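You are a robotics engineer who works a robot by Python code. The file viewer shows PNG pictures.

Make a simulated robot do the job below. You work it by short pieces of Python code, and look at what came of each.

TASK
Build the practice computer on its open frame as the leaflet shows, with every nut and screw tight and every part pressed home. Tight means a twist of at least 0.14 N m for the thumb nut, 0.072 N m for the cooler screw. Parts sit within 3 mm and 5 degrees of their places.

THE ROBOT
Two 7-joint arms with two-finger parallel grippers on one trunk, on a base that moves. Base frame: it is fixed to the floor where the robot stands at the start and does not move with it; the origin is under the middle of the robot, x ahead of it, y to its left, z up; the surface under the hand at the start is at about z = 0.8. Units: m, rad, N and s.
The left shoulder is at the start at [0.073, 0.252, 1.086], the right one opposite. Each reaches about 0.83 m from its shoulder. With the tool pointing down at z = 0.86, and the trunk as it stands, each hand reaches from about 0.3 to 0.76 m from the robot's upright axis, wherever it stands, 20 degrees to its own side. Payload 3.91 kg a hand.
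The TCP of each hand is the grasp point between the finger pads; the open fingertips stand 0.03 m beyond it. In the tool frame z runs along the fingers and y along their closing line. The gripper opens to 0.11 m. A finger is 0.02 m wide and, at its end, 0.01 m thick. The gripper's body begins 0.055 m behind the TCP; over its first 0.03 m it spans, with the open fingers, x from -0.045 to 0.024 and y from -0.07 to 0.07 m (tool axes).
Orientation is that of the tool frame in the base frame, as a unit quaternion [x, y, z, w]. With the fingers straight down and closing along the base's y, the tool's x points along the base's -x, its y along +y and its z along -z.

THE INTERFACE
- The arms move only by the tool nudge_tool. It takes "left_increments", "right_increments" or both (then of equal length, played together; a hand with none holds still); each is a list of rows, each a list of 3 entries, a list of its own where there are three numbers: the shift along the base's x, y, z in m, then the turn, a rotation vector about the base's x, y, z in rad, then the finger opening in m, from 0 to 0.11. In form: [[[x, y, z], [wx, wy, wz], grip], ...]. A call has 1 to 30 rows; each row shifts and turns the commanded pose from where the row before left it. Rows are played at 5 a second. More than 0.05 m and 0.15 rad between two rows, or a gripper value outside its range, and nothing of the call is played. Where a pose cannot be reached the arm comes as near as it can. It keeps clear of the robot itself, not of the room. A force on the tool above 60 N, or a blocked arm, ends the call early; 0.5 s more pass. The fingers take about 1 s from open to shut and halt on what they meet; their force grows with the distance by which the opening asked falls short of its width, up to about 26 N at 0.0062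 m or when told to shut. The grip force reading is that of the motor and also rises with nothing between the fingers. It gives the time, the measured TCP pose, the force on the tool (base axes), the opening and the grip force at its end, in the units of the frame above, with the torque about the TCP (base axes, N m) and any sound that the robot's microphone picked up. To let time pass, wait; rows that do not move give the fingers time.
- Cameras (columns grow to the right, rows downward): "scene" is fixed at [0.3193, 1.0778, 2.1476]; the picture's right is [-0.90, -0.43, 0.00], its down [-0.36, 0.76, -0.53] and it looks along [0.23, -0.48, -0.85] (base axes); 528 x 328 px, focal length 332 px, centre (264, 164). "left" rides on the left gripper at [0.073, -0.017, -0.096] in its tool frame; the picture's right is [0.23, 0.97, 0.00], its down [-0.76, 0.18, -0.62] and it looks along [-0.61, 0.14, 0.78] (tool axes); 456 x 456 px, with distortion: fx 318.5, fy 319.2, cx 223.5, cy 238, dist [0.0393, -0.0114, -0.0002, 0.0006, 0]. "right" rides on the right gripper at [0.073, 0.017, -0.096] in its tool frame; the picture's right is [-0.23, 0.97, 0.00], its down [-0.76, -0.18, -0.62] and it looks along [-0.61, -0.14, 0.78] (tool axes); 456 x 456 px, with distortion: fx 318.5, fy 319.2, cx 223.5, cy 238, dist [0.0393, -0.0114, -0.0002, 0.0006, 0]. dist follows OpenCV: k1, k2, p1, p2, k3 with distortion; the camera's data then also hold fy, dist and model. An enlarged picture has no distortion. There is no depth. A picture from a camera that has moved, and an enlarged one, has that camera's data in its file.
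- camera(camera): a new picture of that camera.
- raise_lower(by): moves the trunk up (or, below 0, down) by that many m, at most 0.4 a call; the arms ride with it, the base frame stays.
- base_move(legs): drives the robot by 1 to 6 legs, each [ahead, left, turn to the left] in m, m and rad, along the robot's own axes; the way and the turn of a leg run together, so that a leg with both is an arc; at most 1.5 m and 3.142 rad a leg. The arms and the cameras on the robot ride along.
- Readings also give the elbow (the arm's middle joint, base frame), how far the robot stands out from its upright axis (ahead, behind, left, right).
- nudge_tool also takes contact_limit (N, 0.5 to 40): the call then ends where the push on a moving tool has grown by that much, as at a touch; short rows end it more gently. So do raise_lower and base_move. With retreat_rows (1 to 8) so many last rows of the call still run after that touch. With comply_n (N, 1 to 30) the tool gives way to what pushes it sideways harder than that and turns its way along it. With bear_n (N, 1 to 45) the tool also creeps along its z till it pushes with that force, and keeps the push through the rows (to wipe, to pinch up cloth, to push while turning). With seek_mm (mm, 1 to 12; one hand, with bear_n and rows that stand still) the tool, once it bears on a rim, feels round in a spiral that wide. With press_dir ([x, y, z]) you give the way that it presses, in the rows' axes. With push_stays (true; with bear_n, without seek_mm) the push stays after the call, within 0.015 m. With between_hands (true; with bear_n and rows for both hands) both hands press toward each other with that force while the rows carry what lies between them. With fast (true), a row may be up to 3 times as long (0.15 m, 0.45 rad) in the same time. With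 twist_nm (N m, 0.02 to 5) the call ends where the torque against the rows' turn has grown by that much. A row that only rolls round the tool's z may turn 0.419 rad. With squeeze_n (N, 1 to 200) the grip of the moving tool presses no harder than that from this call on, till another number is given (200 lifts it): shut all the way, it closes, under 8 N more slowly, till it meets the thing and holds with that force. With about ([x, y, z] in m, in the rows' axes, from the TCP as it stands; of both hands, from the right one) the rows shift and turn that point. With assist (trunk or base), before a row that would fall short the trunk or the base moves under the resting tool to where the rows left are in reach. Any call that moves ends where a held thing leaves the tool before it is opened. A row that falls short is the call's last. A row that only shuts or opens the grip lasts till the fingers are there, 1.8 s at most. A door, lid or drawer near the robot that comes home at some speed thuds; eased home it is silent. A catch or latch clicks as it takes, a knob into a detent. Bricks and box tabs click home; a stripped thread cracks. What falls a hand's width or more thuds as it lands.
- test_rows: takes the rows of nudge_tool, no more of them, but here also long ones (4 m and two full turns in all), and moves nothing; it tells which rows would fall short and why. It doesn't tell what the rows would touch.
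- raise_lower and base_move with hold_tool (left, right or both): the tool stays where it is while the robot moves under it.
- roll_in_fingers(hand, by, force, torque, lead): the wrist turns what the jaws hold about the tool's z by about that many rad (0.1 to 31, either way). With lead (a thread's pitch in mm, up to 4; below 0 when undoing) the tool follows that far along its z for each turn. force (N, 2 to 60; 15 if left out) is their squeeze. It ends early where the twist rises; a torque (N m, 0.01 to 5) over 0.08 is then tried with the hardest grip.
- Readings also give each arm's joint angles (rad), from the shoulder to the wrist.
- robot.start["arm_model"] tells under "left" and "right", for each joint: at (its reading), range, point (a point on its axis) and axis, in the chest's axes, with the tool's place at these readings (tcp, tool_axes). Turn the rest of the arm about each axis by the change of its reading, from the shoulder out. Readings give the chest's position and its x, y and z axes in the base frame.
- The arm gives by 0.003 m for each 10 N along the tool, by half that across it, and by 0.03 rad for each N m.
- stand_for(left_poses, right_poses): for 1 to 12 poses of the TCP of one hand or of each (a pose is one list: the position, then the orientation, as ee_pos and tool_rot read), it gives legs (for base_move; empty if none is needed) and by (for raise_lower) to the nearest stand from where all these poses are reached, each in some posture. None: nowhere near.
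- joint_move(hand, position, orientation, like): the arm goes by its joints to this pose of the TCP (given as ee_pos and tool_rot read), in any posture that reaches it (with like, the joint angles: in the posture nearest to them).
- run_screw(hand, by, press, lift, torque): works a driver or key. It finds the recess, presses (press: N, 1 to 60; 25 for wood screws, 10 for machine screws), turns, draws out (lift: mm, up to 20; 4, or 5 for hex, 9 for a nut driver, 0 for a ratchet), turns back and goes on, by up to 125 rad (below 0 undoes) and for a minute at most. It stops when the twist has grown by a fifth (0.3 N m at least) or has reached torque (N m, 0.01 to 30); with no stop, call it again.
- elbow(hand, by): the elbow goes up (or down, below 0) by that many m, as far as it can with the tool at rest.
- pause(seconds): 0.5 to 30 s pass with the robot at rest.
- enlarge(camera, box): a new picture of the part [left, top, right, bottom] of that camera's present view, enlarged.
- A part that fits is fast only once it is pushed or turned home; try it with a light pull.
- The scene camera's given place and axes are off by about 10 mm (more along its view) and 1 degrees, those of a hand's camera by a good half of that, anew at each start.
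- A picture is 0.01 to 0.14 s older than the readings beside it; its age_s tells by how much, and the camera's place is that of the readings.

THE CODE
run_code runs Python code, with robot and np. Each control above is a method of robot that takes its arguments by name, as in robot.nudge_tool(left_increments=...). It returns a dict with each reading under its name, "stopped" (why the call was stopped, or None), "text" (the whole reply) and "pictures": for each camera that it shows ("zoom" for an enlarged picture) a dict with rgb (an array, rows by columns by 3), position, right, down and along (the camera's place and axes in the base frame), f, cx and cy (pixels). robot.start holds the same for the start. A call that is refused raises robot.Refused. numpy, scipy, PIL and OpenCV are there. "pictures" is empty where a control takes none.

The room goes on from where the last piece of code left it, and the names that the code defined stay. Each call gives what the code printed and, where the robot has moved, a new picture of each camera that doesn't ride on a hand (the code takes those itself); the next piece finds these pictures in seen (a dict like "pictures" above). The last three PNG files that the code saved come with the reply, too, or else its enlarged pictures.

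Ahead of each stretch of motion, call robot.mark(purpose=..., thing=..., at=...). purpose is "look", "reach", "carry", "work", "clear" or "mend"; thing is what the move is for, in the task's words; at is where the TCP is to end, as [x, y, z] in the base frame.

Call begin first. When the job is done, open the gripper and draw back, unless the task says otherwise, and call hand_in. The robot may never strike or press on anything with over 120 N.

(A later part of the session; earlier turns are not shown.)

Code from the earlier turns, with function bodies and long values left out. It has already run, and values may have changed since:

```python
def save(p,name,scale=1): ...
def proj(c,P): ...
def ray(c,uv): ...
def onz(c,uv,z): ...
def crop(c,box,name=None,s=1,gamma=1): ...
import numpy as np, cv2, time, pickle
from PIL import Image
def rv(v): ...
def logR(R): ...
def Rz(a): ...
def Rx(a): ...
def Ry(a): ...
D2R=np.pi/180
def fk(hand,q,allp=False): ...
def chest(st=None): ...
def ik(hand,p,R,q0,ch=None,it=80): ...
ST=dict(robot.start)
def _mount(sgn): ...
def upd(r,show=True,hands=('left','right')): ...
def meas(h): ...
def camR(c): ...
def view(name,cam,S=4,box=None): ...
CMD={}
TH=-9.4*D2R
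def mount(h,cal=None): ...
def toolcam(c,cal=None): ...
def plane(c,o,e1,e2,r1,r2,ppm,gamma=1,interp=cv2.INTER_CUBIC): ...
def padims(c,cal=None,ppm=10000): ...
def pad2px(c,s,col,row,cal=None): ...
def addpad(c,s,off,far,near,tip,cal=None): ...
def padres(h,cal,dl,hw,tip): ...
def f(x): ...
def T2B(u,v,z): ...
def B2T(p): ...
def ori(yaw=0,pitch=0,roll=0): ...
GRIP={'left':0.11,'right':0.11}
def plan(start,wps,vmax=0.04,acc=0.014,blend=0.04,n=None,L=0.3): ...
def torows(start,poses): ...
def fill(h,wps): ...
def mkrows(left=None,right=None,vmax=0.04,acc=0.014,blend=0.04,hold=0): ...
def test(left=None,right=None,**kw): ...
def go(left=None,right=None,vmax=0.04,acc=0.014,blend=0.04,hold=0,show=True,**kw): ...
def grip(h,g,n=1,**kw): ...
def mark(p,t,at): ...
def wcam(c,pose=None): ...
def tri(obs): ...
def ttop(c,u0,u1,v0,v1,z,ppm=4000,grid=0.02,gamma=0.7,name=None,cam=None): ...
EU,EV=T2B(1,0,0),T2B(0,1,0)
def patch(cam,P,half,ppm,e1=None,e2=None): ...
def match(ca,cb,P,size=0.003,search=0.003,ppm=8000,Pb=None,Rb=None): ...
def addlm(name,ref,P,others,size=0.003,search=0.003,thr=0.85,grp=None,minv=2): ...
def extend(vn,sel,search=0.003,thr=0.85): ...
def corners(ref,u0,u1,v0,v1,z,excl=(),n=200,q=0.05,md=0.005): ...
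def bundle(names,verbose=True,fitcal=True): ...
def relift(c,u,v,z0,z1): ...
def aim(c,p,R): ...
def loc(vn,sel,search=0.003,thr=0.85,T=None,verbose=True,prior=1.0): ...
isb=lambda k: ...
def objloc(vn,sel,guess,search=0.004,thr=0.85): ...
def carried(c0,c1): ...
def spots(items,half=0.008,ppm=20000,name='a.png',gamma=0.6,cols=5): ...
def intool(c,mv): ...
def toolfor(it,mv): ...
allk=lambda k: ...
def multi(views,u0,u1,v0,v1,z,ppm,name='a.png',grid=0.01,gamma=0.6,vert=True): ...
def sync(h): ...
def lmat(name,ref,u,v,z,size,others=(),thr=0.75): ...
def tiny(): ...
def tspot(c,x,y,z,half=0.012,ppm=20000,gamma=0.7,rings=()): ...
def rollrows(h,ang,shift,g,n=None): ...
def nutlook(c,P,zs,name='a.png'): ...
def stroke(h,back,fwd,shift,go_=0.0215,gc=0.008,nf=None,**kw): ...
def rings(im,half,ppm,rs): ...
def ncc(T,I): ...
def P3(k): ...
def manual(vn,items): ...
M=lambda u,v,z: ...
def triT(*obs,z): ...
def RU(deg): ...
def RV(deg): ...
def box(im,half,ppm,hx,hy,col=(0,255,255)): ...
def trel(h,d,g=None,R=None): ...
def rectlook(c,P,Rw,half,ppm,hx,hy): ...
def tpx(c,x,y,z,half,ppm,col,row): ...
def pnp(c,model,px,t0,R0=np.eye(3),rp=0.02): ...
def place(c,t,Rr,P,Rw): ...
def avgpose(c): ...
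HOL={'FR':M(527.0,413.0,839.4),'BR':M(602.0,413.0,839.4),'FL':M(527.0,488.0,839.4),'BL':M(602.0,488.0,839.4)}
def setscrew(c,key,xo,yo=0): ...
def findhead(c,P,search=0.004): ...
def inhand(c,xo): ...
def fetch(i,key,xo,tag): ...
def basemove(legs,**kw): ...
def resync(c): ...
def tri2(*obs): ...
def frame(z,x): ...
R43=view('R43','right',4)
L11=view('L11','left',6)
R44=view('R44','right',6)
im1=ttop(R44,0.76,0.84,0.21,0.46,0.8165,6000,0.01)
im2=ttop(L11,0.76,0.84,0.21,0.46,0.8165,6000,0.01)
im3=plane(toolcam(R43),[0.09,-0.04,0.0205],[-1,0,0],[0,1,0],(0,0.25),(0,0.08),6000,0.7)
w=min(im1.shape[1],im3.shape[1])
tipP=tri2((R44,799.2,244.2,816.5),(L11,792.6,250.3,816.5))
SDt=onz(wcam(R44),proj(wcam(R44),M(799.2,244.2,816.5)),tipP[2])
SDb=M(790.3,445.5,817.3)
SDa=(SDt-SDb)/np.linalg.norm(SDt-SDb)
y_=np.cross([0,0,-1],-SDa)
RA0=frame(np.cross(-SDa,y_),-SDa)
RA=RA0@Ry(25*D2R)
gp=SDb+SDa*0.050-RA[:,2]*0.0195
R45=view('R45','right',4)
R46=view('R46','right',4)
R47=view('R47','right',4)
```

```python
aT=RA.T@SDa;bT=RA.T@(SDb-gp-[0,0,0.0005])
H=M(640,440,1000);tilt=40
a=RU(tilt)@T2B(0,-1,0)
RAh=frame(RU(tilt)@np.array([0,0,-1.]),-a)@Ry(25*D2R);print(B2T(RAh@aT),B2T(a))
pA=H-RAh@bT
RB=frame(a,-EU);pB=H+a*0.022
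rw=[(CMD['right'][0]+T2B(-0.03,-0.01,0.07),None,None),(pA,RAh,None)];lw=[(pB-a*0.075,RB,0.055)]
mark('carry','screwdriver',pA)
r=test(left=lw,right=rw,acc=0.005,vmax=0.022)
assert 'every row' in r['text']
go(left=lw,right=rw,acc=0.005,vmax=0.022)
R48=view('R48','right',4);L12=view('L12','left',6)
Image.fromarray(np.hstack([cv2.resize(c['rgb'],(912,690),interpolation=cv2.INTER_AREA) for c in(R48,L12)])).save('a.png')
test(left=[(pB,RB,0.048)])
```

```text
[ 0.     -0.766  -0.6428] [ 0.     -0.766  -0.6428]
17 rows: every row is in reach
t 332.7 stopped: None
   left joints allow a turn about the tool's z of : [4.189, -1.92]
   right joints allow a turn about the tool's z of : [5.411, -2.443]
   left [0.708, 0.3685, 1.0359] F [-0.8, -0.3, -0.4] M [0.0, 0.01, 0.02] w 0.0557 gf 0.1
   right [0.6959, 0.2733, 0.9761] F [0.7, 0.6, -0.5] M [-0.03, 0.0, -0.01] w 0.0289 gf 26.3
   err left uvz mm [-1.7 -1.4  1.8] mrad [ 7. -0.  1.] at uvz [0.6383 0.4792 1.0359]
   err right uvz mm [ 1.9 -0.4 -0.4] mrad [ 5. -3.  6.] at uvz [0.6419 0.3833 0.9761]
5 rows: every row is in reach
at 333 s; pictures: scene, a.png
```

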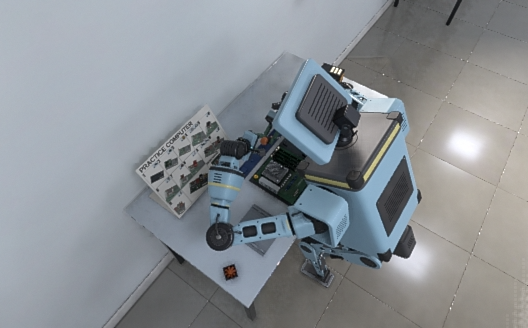

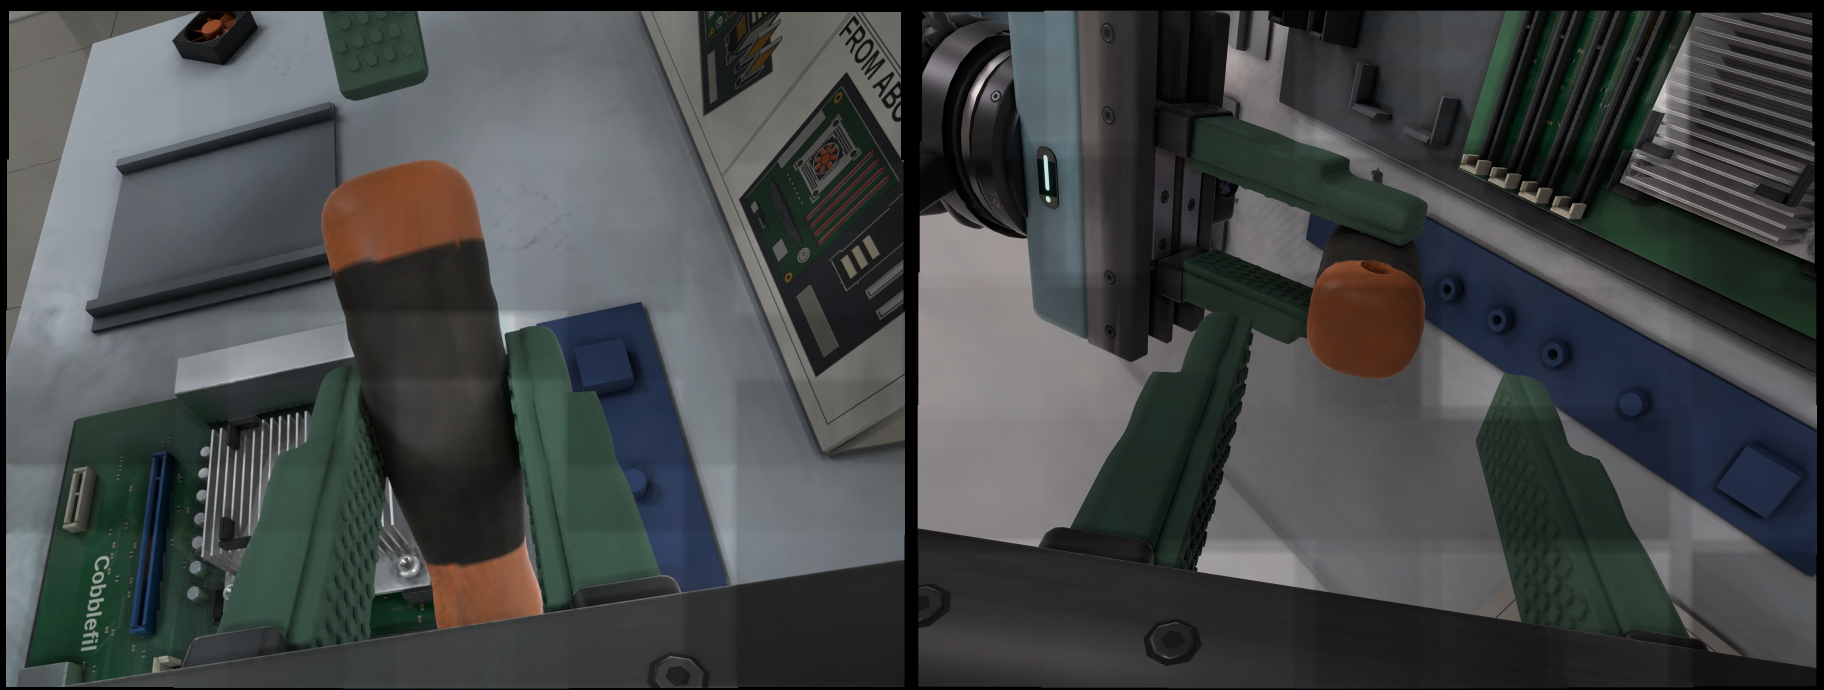

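```python
loc('R48',isb,thr=0.75);loc('L12',isb,thr=0.75)
def sdinA(c): p,R=c['pose'];return p+R@bT,R@aT
b,ax=sdinA(R48);pl,Rl=L12['pose']
print('butt in B',Rl.T@(b-pl)*1e3,'axis in B',Rl.T@ax,'tip',Rl.T@(b+ax*0.206-pl)*1e3)
im=L12['rgb'].copy()
for s in (0,0.1,0.19,0.2,0.206): 
    uv=proj(wcam(L12),b+ax*s);cv2.drawMarker(im,(int(uv[0]),int(uv[1])),(0,255,255),cv2.MARKER_CROSS,20,1)
crop(dict(rgb=im),(1000,400,1750,1200),'a.png',1,0.6);
```

```text
R48 n 32 med 0.21 out 0 vs reading [ 0.2  0.5 -0.2 -1.6 -0.   0.4] | uvz [642.27 384.26 975.3 ] true-cmd [ 2.27  0.54 -1.2 ] [ 2.9 -2.8  5.8]
no landmarks
butt in B [-2.4201  2.1161 52.5722] axis in B [-0.0058 -0.0044  1.    ] tip [ -3.6156   1.2198 258.5668]
at 333 s; pictures: a.png
```

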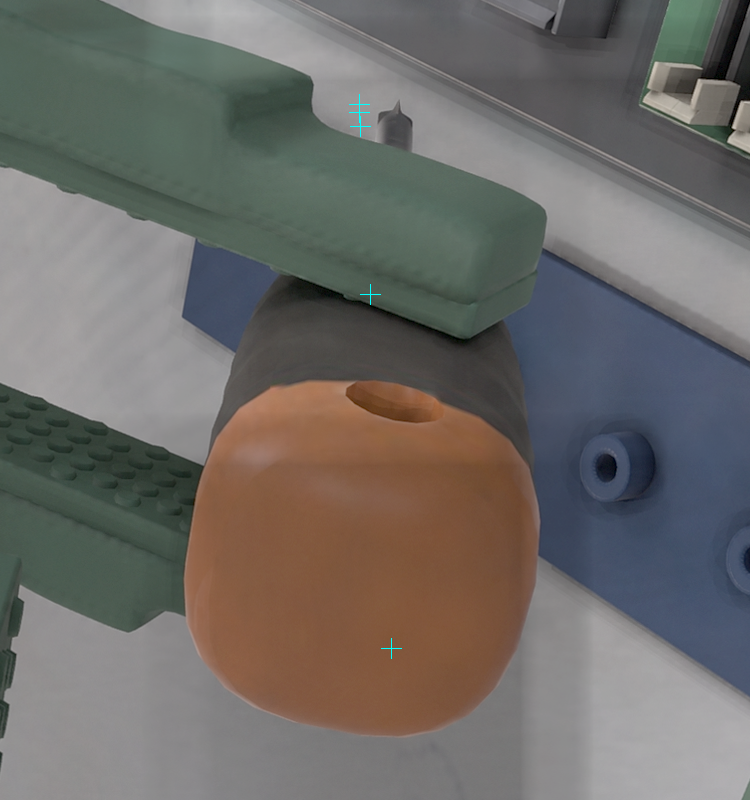

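```python
axB=np.array([-0.005,0.036,1.0]);axB/=np.linalg.norm(axB);bB=np.array([-0.0024,0.0,0.0526])
Rn=CMD['left'][1]@frame(axB,[1,0,0]);pn=CMD['left'][0]+CMD['left'][1]@(bB+axB*0.022)
mark('reach','screwdriver',pn)
go(left=[(pn-Rn[:,2]*0.045,Rn,0.048),(pn,Rn,0.046)],vmax=0.02,acc=0.006,blend=0.015)
L13=view('L13','left',6);R49=view('R49','right',4)
Image.fromarray(np.hstack([cv2.resize(c['rgb'],(912,690),interpolation=cv2.INTER_AREA) for c in(R49,L13)])).save('a.png')
```

```text
t 334.6 stopped: None
   left joints allow a turn about the tool's z of : [4.189, -1.745]
   left [0.7018, 0.3108, 0.9864] F [1.0, -0.6, -0.1] M [0.02, -0.03, 0.02] w 0.0461 gf 0.0
   err left uvz mm [-0.9 -2.7  0.9] mrad [ 2. -1. -2.] at uvz [0.6416 0.4212 0.9864]
at 335 s; pictures: scene, a.png
```

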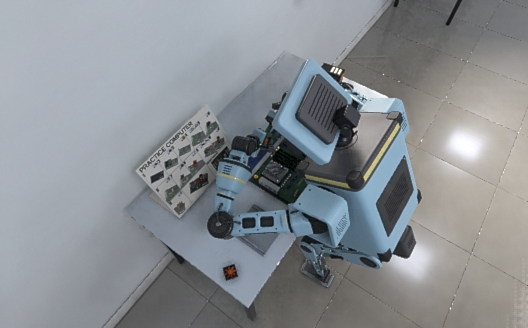

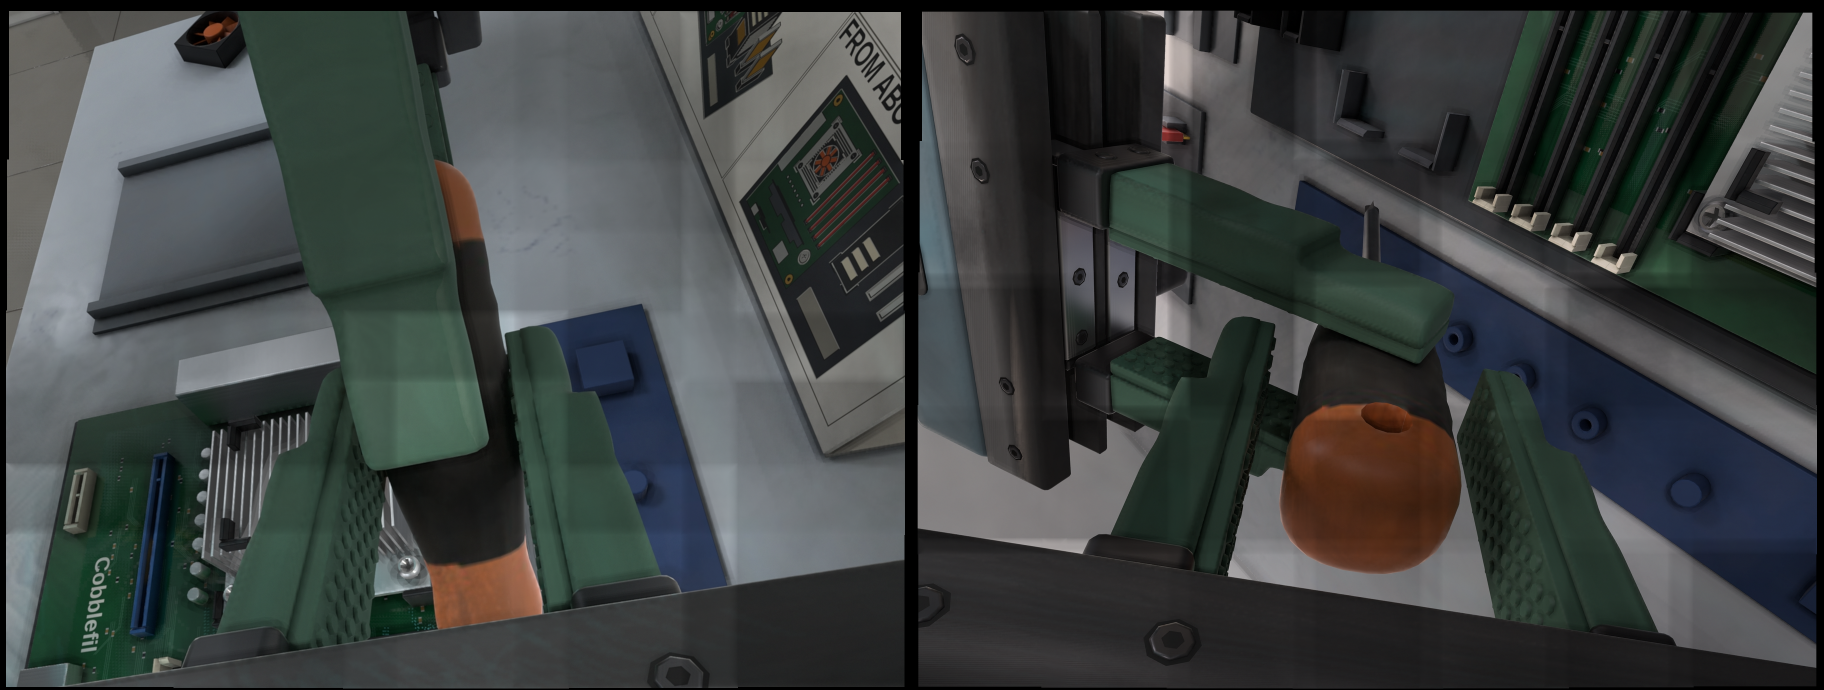

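```python
im1=tspot(L13,0,0,0.183,0.015,12000,0.6)
# right camera: plane of the left finger's back, in the right tool frame
nT=Ry(25*D2R).T@np.array([0,0,1.]);o=bT+aT*0.045-nT*0.032
im2=plane(toolcam(R49),o,[0,1,0],aT,(-0.015,0.015),(-0.015,0.015),12000,0.7)[:360,:360].copy();im2[::4,180]=(255,0,0)
Image.fromarray(np.hstack([im1,im2])).save('a.png')
```

```text
at 335 s; pictures: a.png
```

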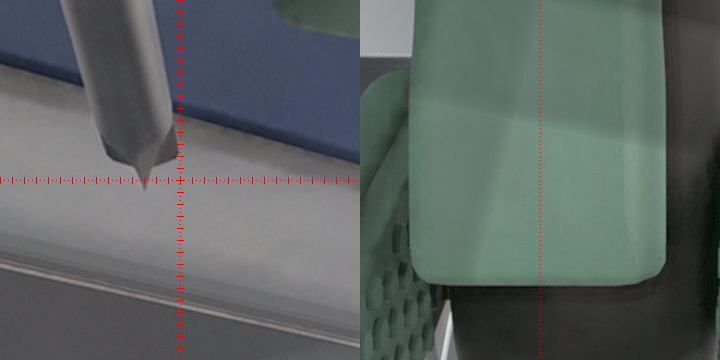

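```python
grip('left',0.0,n=2,squeeze_n=200)
HAND=dict(A=(CMD['right'][0].copy(),CMD['right'][1].copy()),B=(CMD['left'][0].copy(),CMD['left'][1].copy()))
mark('clear','screwdriver',CMD['right'][0]-CMD['right'][1][:,2]*0.08)
go(right=[(None,None,0.048)],hold=1,show=False)
go(right=[trel('right',(0,0,-70),0.05)],vmax=0.03,acc=0.01)
L14=view('L14','left',6);R50=view('R50','right',6)
Image.fromarray(np.hstack([cv2.resize(c['rgb'],(912,690),interpolation=cv2.INTER_AREA) for c in(R50,L14)])).save('a.png')
Image.fromarray(tspot(L14,0,0,0.183,0.015,12000,0.6)).save('b.png')
print(ST['left_width'],ST['left_finger_force'])
```

```text
t 335.6 stopped: None
   left_mean force : [0.23, -0.42, 0.37]
   right_mean force : [0.07, 0.45, -0.99]
   left joints allow a turn about the tool's z of : [4.189, -1.745]
   left [0.702, 0.3105, 0.9864] F [-0.7, -0.6, 0.6] M [0.04, 0.02, -0.01] w 0.0318 gf 26.1
t 338.5 stopped: None
   right joints allow a turn about the tool's z of : [5.061, -2.443]
   right [0.6846, 0.2115, 1.0051] F [-0.1, -0.3, -0.6] M [0.01, 0.02, -0.02] w 0.0499 gf 0.1
   err right uvz mm [ 0.9  0.2 -1. ] mrad [ 5. -3.  6.] at uvz [0.6409 0.3205 1.0051]
0.0317 26.1
at 338 s; pictures: scene, a.png, b.png
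```

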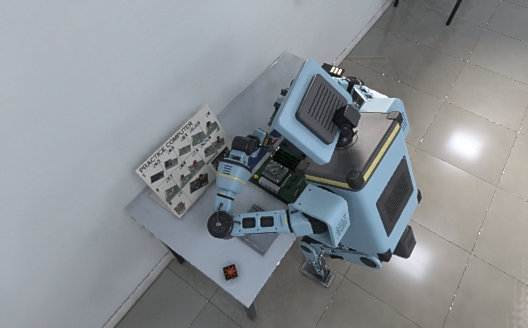

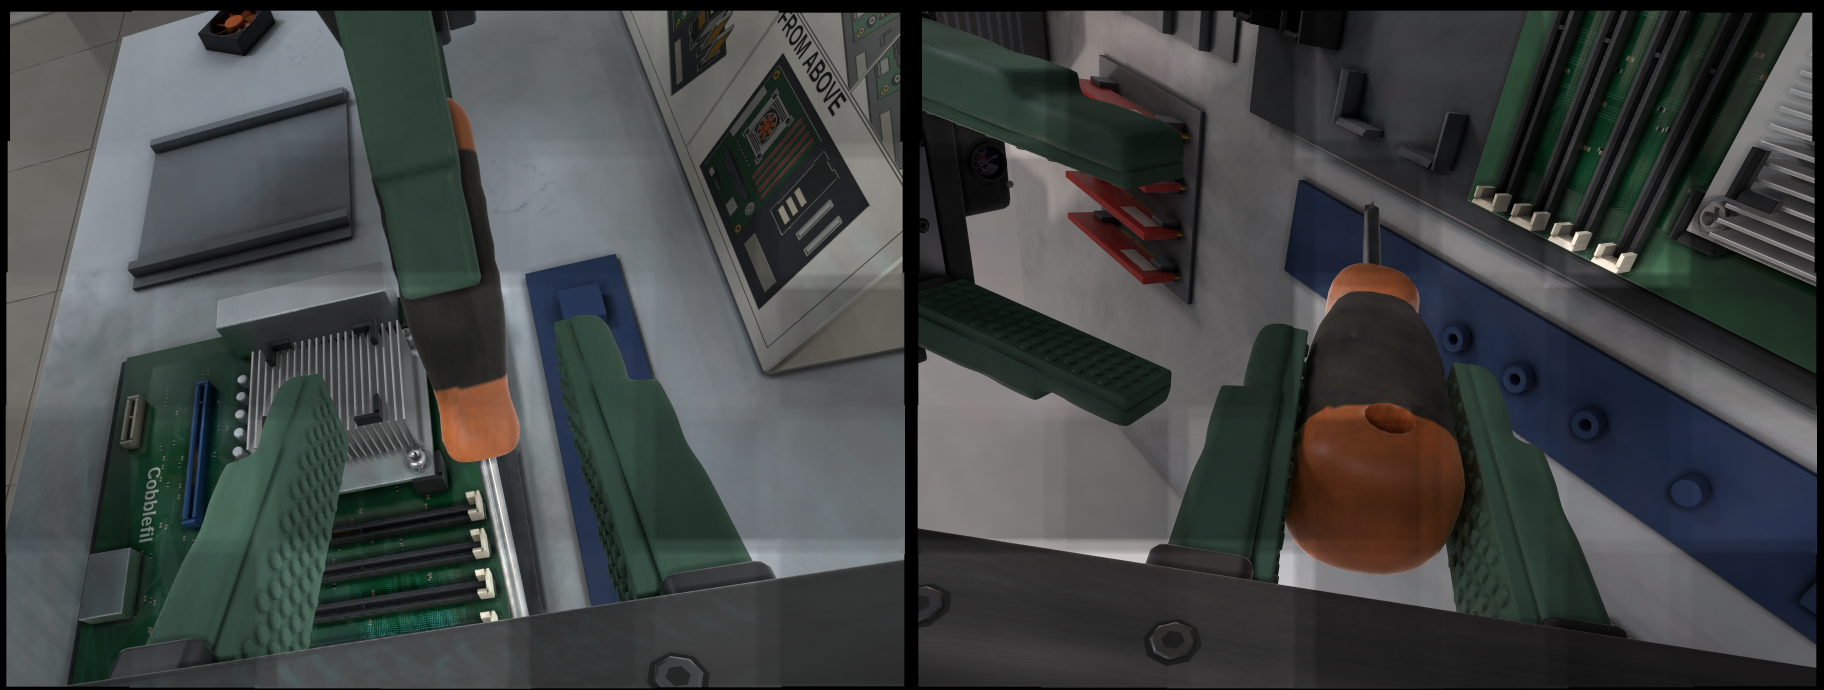

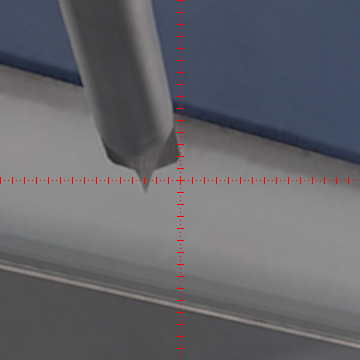

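```python
for key in HOL:
    P=HOL[key]+[0,0,0.2]
    q,e=ik('left',P,ori(0),ST['left_joint angles']);print(key,q.round(2),round(e,4))
rw=[(M(590,235,940),RU(55)@ori(-90),0.09)]
lw=[(M(602,413,1075),ori(0)),(M(602,413,1035),ori(0))]
test(left=lw,right=rw)
test(left=lw+[(M(527,488,1035),ori(0)),(M(527,413,1035),ori(0))],right=rw)
tiny()
```

```text
FR [ 2.31  0.29 -1.29  2.1   1.92 -1.76  1.87] 0.0001
BR [ 2.29  0.31 -1.33  1.88  1.83 -1.8   1.62] 0.0
FL [ 2.29  0.53 -1.24  2.25  1.97 -1.79  1.79] 0.0
BL [ 2.26  0.53 -1.29  2.02  1.86 -1.83  1.55] 0.0
10 rows: every row is in reach
15 rows: every row is in reach
at 338 s; pictures: scene, t.png
```

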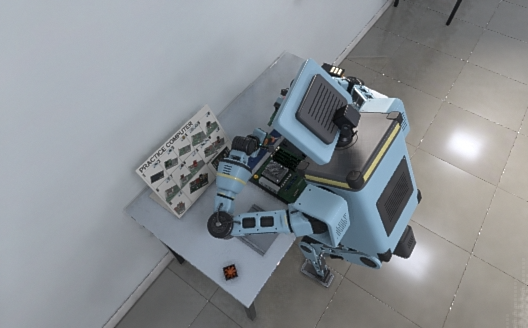

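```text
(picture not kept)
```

```python
TIP=np.array([0.0009,0.0028,0.183])
HEAD={k:v+[0,0,0.0086] for k,v in HOL.items()}
Rd=ori(0)
p=HEAD['BR']-Rd@TIP
mark('carry','screwdriver',p+[0,0,0.006])
go(left=[(p+[0,0,0.045],Rd),(p+[0,0,0.014],Rd)],right=rw,vmax=0.03,acc=0.008,blend=0.02)
L15=view('L15','left',6);R51=view('R51','right',6);loc('L15',isb,thr=0.8);loc('R51',isb,thr=0.8)
def zoomat(c,P,half=120,s=3,marks=(),gamma=0.6):
    cam=wcam(c);uv=proj(cam,P);x0,y0=int(uv[0])-half,int(uv[1])-half
    im=cv2.warpAffine(c['rgb'],np.float32([[s,0,-x0*s],[0,s,-y0*s]]),(int(2*half*s),int(2*half*s)),flags=cv2.INTER_CUBIC)
    im=(255*(im/255.)**gamma).astype(np.uint8)
    for m in marks:
        q=(proj(cam,m)-[x0,y0])*s;cv2.drawMarker(im,(int(round(q[0])),int(round(q[1]))),(255,0,0),cv2.MARKER_CROSS,14,1)
    return im,(x0,y0,s)
tipw=L15['pose'][0]+L15['pose'][1]@TIP
ims=[zoomat(c,(tipw+HEAD['BR'])/2,110,3,[tipw,HEAD['BR']]) for c in(L15,R51)]
Image.fromarray(np.hstack([i[0] for i in ims])).save('a.png');save(R51,'b.png',0.3)
```

```text
t 341.5 stopped: None
   left joints allow a turn about the tool's z of : [4.538, -1.571]
   right joints allow a turn about the tool's z of : [3.84, -2.269]
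   left [0.6599, 0.3053, 1.0463] F [0.2, -0.4, -0.9] M [0.0, 0.01, -0.04] w 0.0316 gf 25.9
   right [0.6231, 0.1349, 0.9399] F [-0.6, -0.7, 0.0] M [0.0, 0.02, -0.03] w 0.0901 gf 0.1
   err left uvz mm [-1.7 -1.2  1.3] mrad [2. 0. 2.] at uvz [0.6012 0.409  1.0463]
   err right uvz mm [ 2.7 -0.1 -0.1] mrad [ 2. -2.  3.] at uvz [0.5927 0.2349 0.9399]
L15 n 4 med 0.15 out 0 vs reading [ 0.9 -0.3  0.6 -0.2 -0.4  0.8] | uvz [ 602.88  409.36 1045.18] true-cmd [-0.02 -0.84  0.18] [ 2.4 -1.8  2.5]
R51 n 47 med 0.15 out 0 vs reading [-0.1  0.3  0.5  0.3 -1.   0.7] | uvz [592.45 235.51 939.28] true-cmd [ 2.45  0.51 -0.72] [ 1.7 -3.   4. ]
at 341 s; pictures: scene, a.png, b.png
```

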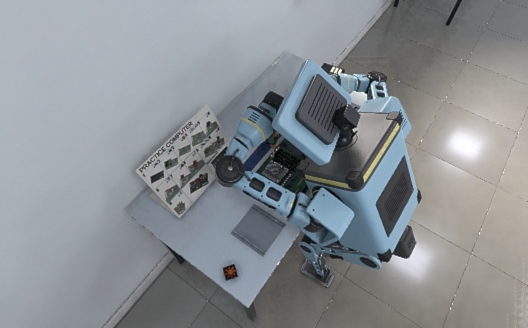

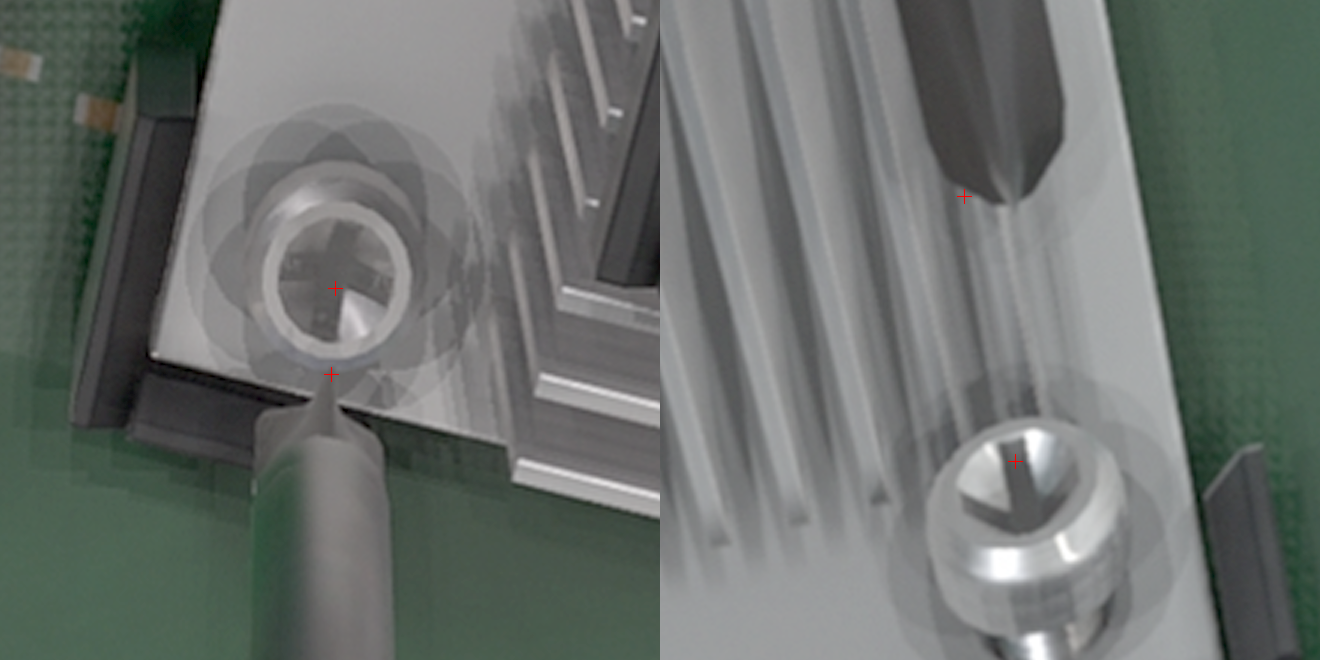

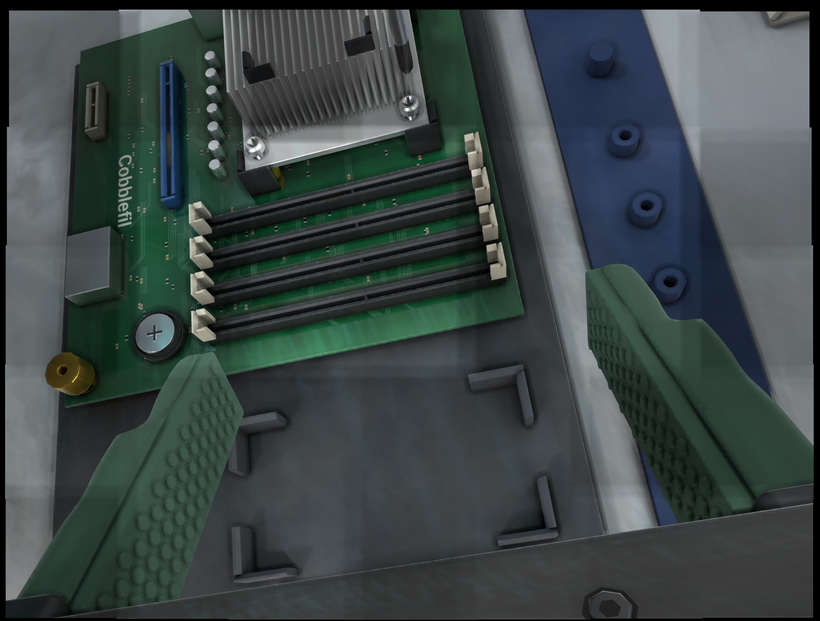

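```python
def zpx(info,col,row): x0,y0,s=info;return np.array([x0+col/s,y0+row/s])
tw,e1=tri([(L15,zpx(ims[0][1],329,372)),(R51,zpx(ims[1][1],343,204))])
hw,e2=tri([(L15,zpx(ims[0][1],338,279)),(R51,zpx(ims[1][1],358,483))])
print(B2T(tw)*1e3,e1,B2T(hw)*1e3,e2)
TIP=L15['pose'][1].T@(tw-L15['pose'][0]);print(TIP*1e3)
d=hw+[0,0,0.005]-tw
go(left=[(CMD['left'][0]+d,None,None)],vmax=0.008,acc=0.005)
L16=view('L16','left',6,(120,0,360,200));R52=view('R52','right',6,(130,0,330,130));R52['pose']=R51['pose']
ims=[zoomat(c,hw+[0,0,0.003],80,3,[hw+[0,0,0.005],hw]) for c in(L16,R52)]
Image.fromarray(np.hstack([i[0] for i in ims])).save('a.png')
```

```text
[603.213  412.7829 860.8478] [np.float64(0.64), np.float64(0.64)] [601.8898 413.1728 846.6192] [np.float64(0.02), np.float64(0.02)]
[ -0.0117   2.9856 184.3385]
t 342.3 stopped: None
   left joints allow a turn about the tool's z of : [4.538, -1.571]
   left [0.658, 0.3055, 1.0373] F [-0.5, -0.2, -1.2] M [-0.02, 0.02, -0.01] w 0.0316 gf 26.1
   err left uvz mm [-2.3 -1.7  1.5] mrad [2. 0. 2.] at uvz [0.5993 0.4089 1.0373]
at 342 s; pictures: scene, a.png
```

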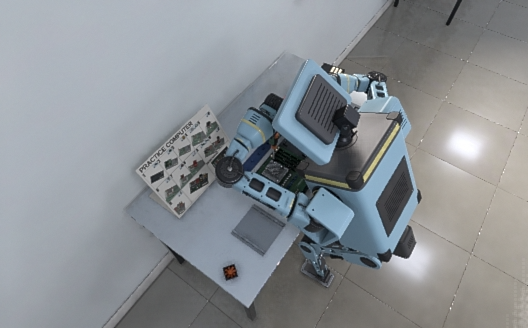

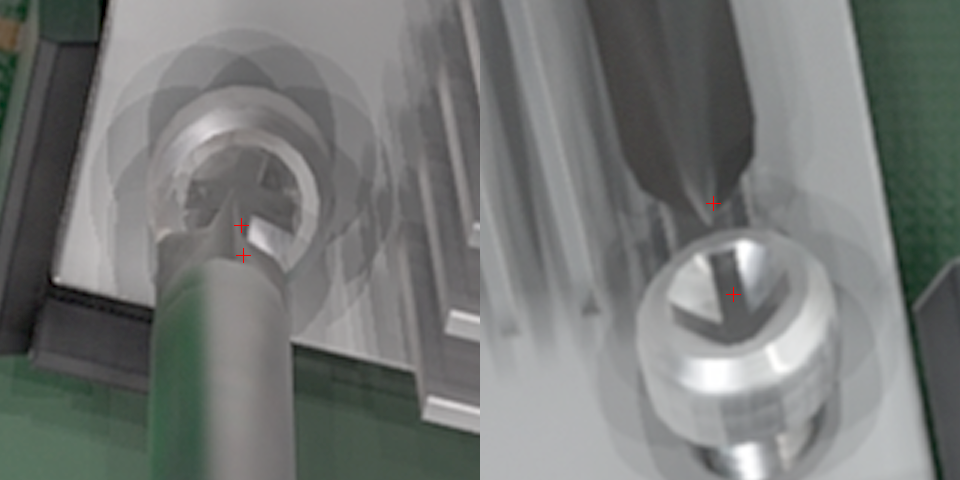

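```python
mark('work','cooler screw',CMD['left'][0]-[0,0,0.01])
t0=time.time()
r=upd(robot.run_screw(hand='left',by=60,press=10,lift=4,torque=0.12),hands=['left']);print(r['text'][-500:],time.time()-t0)
CMD['left']=meas('left');print(B2T(CMD['left'][0]),B2T(CMD['left'][1][:,2]),r['left_joint angles'])
L17=view('L17','left',6);R53=view('R53','right',6,(130,0,330,130));R53['pose']=R51['pose']
ims=[zoomat(c,hw+[0,0,0.0],100,2.5,[hw]) for c in(L17,R53)]
Image.fromarray(np.hstack([i[0] for i in ims])).save('a.png')
```

```text
t 400.1 stopped: None
   turned : 8.779
   left [0.6611, 0.3069, 1.0327] F [-0.8, 0.2, -0.8] M [-0.02, -0.03, 0.01] w 0.0314 gf 26.0

right_wrist_force: [-0.5, 0.2, 0.6]
right_moment: [-0.01, -0.01, 0.02]
right_width: 0.0901
right_finger_force: 0.1
right_joint angles: [1.375, 1.133, -0.86, 2.248, -1.203, 0.983, -0.714]
right_elbow: [0.3711, -0.22, 0.9921]
trunk travel left (down, up): [-0.35, 0.164]
robot x, y, heading: [0.2586, 0.3534, -0.166]
stands out: [0.491, 0.306, 0.375, 0.62]
chest position: [0.311, 0.3416, 1.0971]
chest axes: [[0.8485, -0.1427, -0.5096], [0.1658, 0.9862, 0.0], [0.5025, -0.0845, 0.8604]]
turned: 8.779 120.18855476379395
[0.6021 0.4108 1.0327] [ 0.0106  0.0174 -0.9998] [2.166, 0.264, -1.216, 1.887, 1.738, -1.92, -2.342]
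at 400 s; pictures: scene, a.png
```

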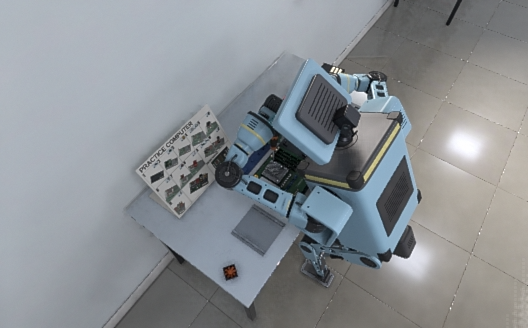

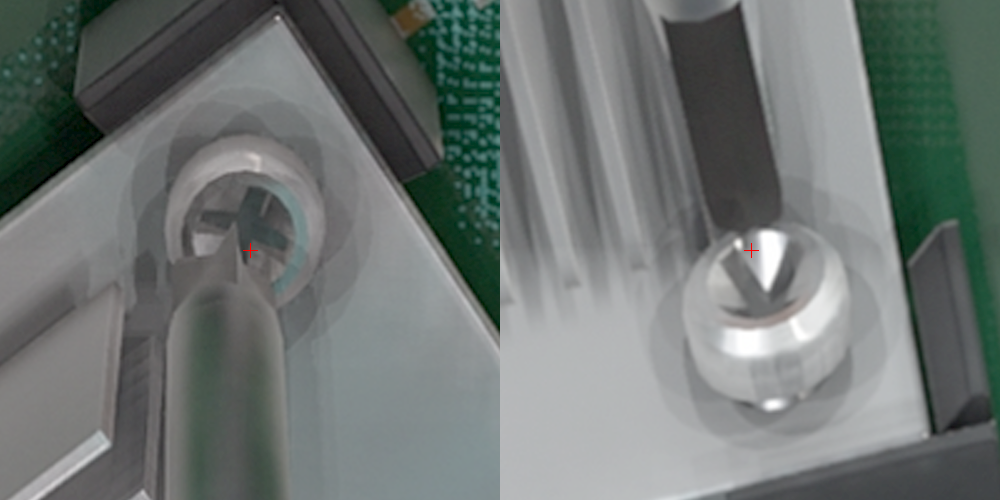

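```python
def drive(maxcalls=3,tq=0.12):
    for i in range(maxcalls):
        r=upd(robot.run_screw(hand='left',by=60,press=10,lift=4,torque=tq),hands=['left'])
        CMD['left']=meas('left');print('   uvz',B2T(CMD['left'][0]),'z axis',B2T(CMD['left'][1][:,2]),'j7',r['left_joint angles'][6])
        extra=[l for l in r['text'].split('\n')[-4:] if not l.startswith(('chest','stands'))];print('  ',extra)
        if r['stopped'] or len(extra)>1: break
    return r
r=drive(1)
L17=view('L17','left',6);R53=view('R53','right',6,(130,0,330,130));R53['pose']=R51['pose']
ims=[zoomat(c,hw+[0,0,0.0],100,2.5,[hw]) for c in(L17,R53)]
Image.fromarray(np.hstack([i[0] for i in ims])).save('a.png')
```

```text
t 439.9 stopped: the twist has grown
   turned : 13.614
   left [0.6605, 0.3088, 1.0253] F [1.1, -0.2, 0.4] M [0.02, 0.05, 0.02] w 0.0314 gf 26.1
   uvz [0.6012 0.4125 1.0253] z axis [ 0.0006  0.0085 -1.    ] j7 -0.291
   ['turned: 13.614', 'stopped: the twist has grown']
at 440 s; pictures: scene, a.png
```

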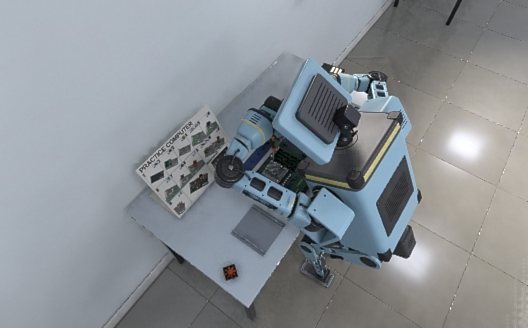

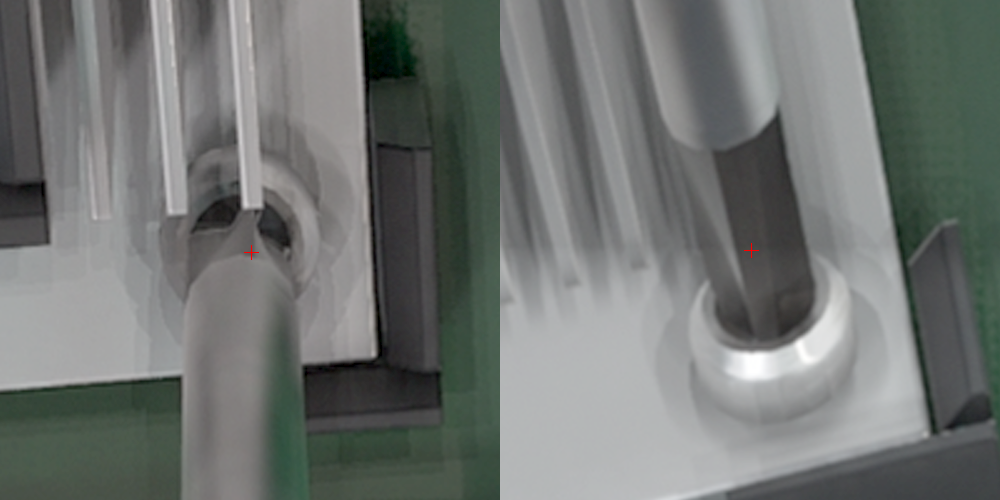

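```python
def yawof(R): return np.degrees(np.arctan2(-R[1,0],-R[0,0])-TH)
def toscrew(key,tag,yaw=None,via=0.05):
    p0,R0=CMD['left'];yaw=yawof(R0) if yaw is None else yaw;Rd=ori(yaw)
    p=HOL[key]+[0,0,0.0075]-Rd@TIP
    mark('carry','screwdriver',p+[0,0,0.005])
    go(left=[([p0[0],p0[1],p[2]+via],None),(p+[0,0,via],Rd),(p+[0,0,0.012],Rd)],vmax=0.025,acc=0.008,blend=0.012)
    c=view(tag,'left',6);loc(tag,isb,thr=0.8)
    tipw=c['pose'][0]+c['pose'][1]@TIP;hd=HOL[key]+[0,0,0.0075]
    im,info=zoomat(c,(tipw+hd)/2,80,4,[tipw,hd]);Image.fromarray(im).save('a.png');print('tip-head',B2T(tipw-hd)*1e3)
    return c,info
c,info=toscrew('FL','L18')
```

```text
t 442.3 stopped: None
   left joints allow a turn about the tool's z of : [2.967, -3.316]
   left [0.5963, 0.3979, 1.0432] F [-0.1, 0.3, -0.7] M [0.0, 0.03, -0.01] w 0.0314 gf 26.0
   err left uvz mm [-0.9  1.  -0. ] mrad [-2. -1.  0.] at uvz [0.5233 0.4899 1.0432]
L18 n 35 med 0.26 out 0 vs reading [ 0.4 -0.1  0.2  1.2 -0.5  0.3] | uvz [ 523.73  489.74 1041.99] true-cmd [-0.43  0.81 -1.25] [-1.5 -1.4  1.5]
tip-head [-0.1796  0.5375 10.7596]
at 442 s; pictures: scene, a.png
```

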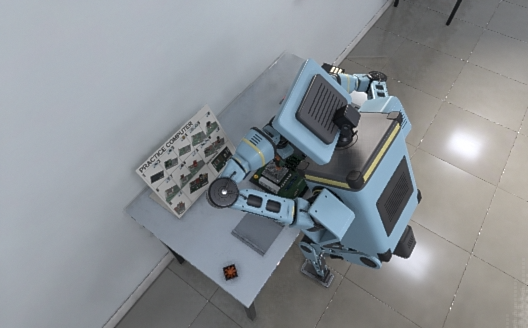

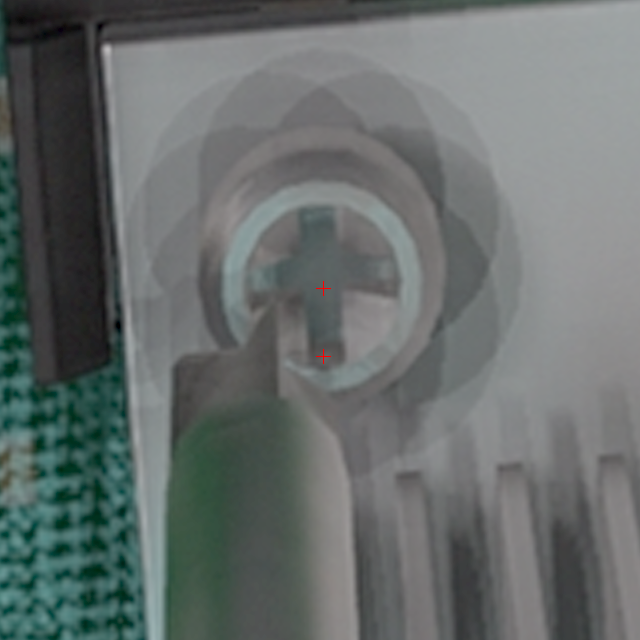

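```python
def tipfrom(c,info,col,row):
    o,d=ray(toolcam(c),zpx(info,col,row));return o+d*(TIP[2]-o[2])/d[2]
def centre(c,info,tipcr,headcr,key):
    global TIP
    TIP=tipfrom(c,info,*tipcr);print('TIP',TIP*1e3)
    hd=onz(wcam(c),zpx(info,*headcr),HOL[key][2]+0.0075);print('head',B2T(hd)*1e3)
    d=hd+[0,0,0.005]-(c['pose'][0]+c['pose'][1]@TIP)
    go(left=[(CMD['left'][0]+d,None,None)],vmax=0.008,acc=0.005,show=False)
    mark('work','cooler screw',CMD['left'][0]-[0,0,0.01])
def after(key,tag):
    c=view(tag,'left',6);loc(tag,isb,thr=0.8);c2=view(tag+'r','right',6,(100,0,330,130));c2['pose']=R51['pose']
    hd=HOL[key]+[0,0,0.0045]
    Image.fromarray(np.hstack([zoomat(x,hd,100,2.5,[hd])[0] for x in(c,c2)])).save('a.png')
    print('tip',B2T(c['pose'][0]+c['pose'][1]@TIP)*1e3)
centre(c,info,(276,297),(322,285),'FL')
r=drive(3);after('FL','L19')
```

```text
TIP [  1.5133   0.9034 184.3385]
head [526.955  488.1188 846.9   ]
t 500.8 stopped: None
   turned : 15.499
   left [0.5984, 0.3957, 1.033] F [0.0, -0.6, -1.4] M [0.02, -0.02, -0.01] w 0.0314 gf 25.7
   uvz [0.5257 0.4881 1.033 ] z axis [ 0.0073 -0.0032 -1.    ] j7 -2.248
   ['turned: 15.499']
t 531.4 stopped: the twist has grown
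   turned : 10.507
   left [0.5975, 0.3948, 1.0261] F [-1.1, -0.2, 0.6] M [-0.01, 0.02, -0.01] w 0.0314 gf 26.1
   uvz [0.525  0.4871 1.0261] z axis [ 0.  0. -1.] j7 1.431
   ['turned: 10.507', 'stopped: the twist has grown']
L19 n 30 med 0.13 out 0 vs reading [ 0.3  0.6 -0.5  0.7 -0.2  0. ] | uvz [ 526.44  487.83 1024.56] true-cmd [ 1.45  0.74 -1.54] [-0.5 -0.3  0.3]
tip [525.29   489.0217 840.2194]
at 531 s; pictures: scene, a.png
```

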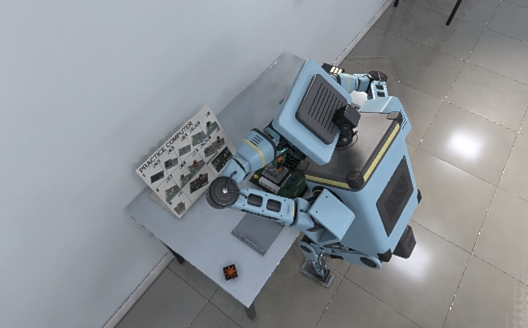

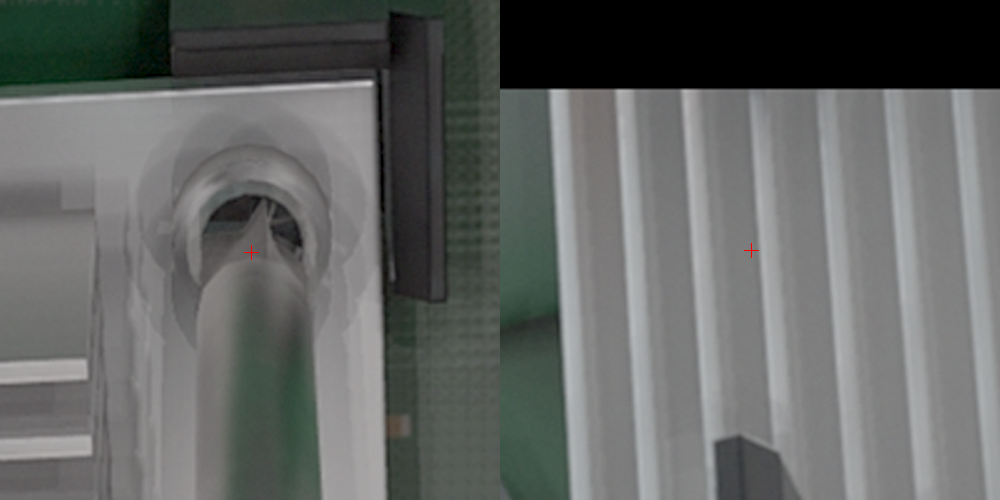

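```python
c,info=toscrew('FR','L20')
```

```text
t 533.8 stopped: None
   left joints allow a turn about the tool's z of : [4.538, -1.745]
   left [0.5907, 0.3203, 1.0422] F [0.1, -0.3, 0.3] M [-0.02, -0.02, 0.01] w 0.0314 gf 25.8
   err left uvz mm [ 2.2  0.8 -1. ] mrad [ 0.  2. -2.] at uvz [0.5305 0.4125 1.0422]
L20 n 29 med 0.16 out 0 vs reading [ 0.  -0.7  0.1 -0.3 -0.4  0.5] | uvz [ 530.18  412.42 1040.94] true-cmd [ 1.97  0.7  -2.3 ] [-0.4  1.6 -0.8]
tip-head [1.6763 0.6343 9.7011]
at 534 s; pictures: scene, a.png
```

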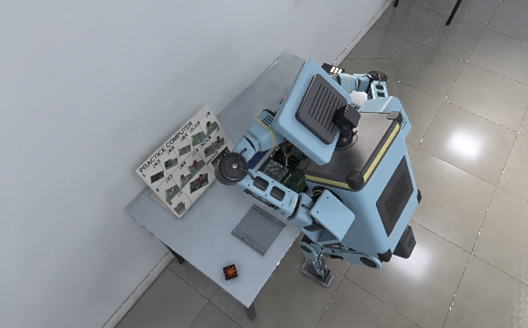

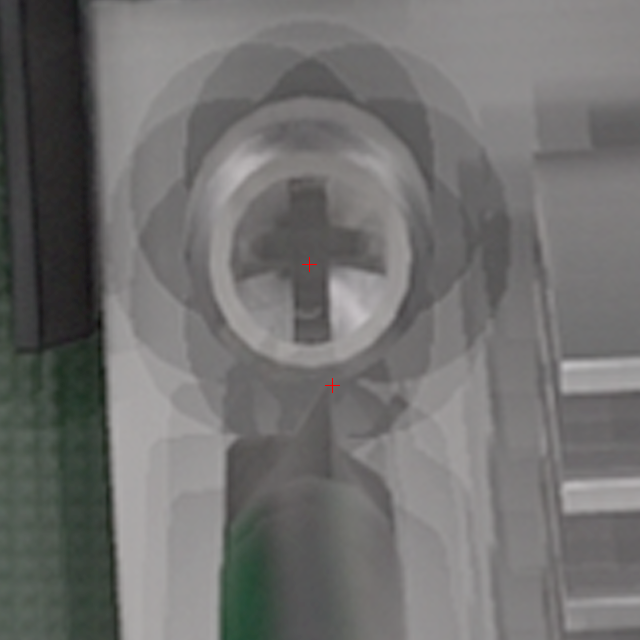

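```python
centre(c,info,(329,380),(310,261),'FR')
r=drive(3);after('FR','L21')
```

```text
TIP [  1.6507   0.7616 184.3385]
head [526.9003 413.0316 846.9   ]
t 592.1 stopped: None
   turned : 17.593
   left [0.5868, 0.3229, 1.0322] F [0.3, 0.2, 0.0] M [0.0, 0.0, 0.0] w 0.0314 gf 25.4
   uvz [0.5262 0.4144 1.0322] z axis [ 0.0073 -0.0032 -1.    ] j7 -2.168
   ['turned: 17.593']
t 613.1 stopped: the twist has grown
   turned : 8.796
   left [0.5872, 0.3216, 1.0252] F [-0.4, 0.3, -0.1] M [-0.01, -0.01, -0.01] w 0.0314 gf 26.0
   uvz [0.5268 0.4132 1.0252] z axis [ 0.0066  0.0053 -1.    ] j7 -1.578
   ['turned: 8.796', 'stopped: the twist has grown']
L21 n 21 med 0.25 out 0 vs reading [ 0.  -0.2  0.2 -2.4 -0.1  1.8] | uvz [ 526.36  412.98 1024.34] true-cmd [-0.43 -0.21 -0.86] [-2.9 -0.5  4. ]
tip [528.928  412.1246 840.0171]
at 613 s; pictures: scene, a.png
```

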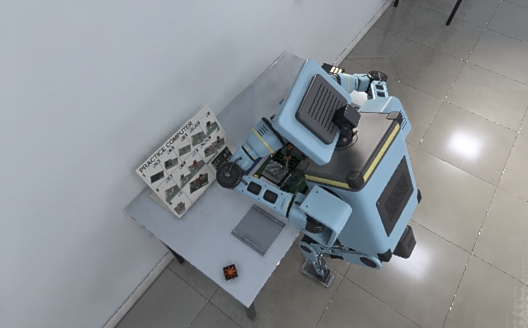

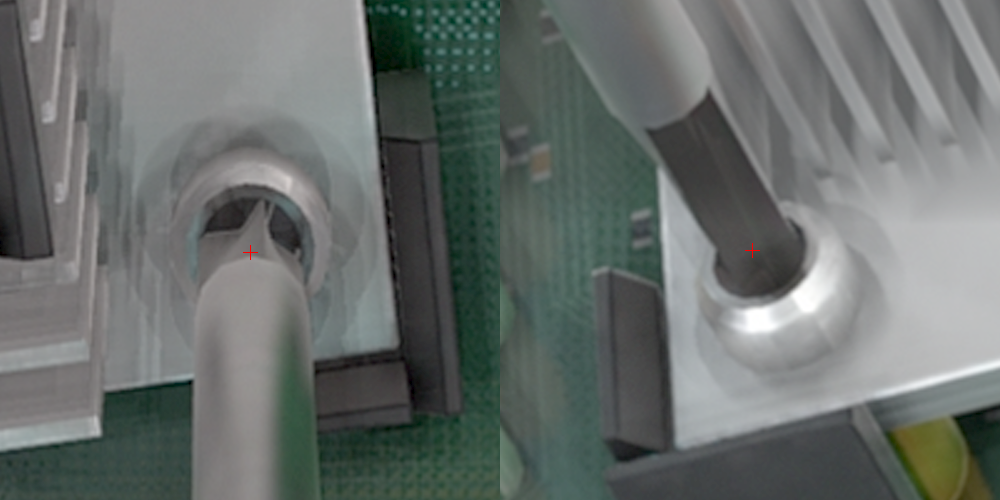

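```python
c,info=toscrew('BL','L22')
```

```text
t 615.6 stopped: None
   left joints allow a turn about the tool's z of : [1.047, -5.236]
   left [0.674, 0.3839, 1.0441] F [-0.1, 0.0, -1.3] M [0.0, 0.01, 0.05] w 0.0314 gf 25.5
   err left uvz mm [ 1.5 -0.5  0.9] mrad [0. 0. 2.] at uvz [0.6022 0.4888 1.0441]
L22 n 23 med 0.17 out 0 vs reading [-0.2  0.3 -0.3 -0.1 -0.6 -0.4] | uvz [ 600.87  489.91 1042.03] true-cmd [ 0.13  0.6  -1.21] [-0.6  0.2  2.6]
tip-head [ 0.1008  0.487  10.7908]
at 616 s; pictures: scene, a.png
```

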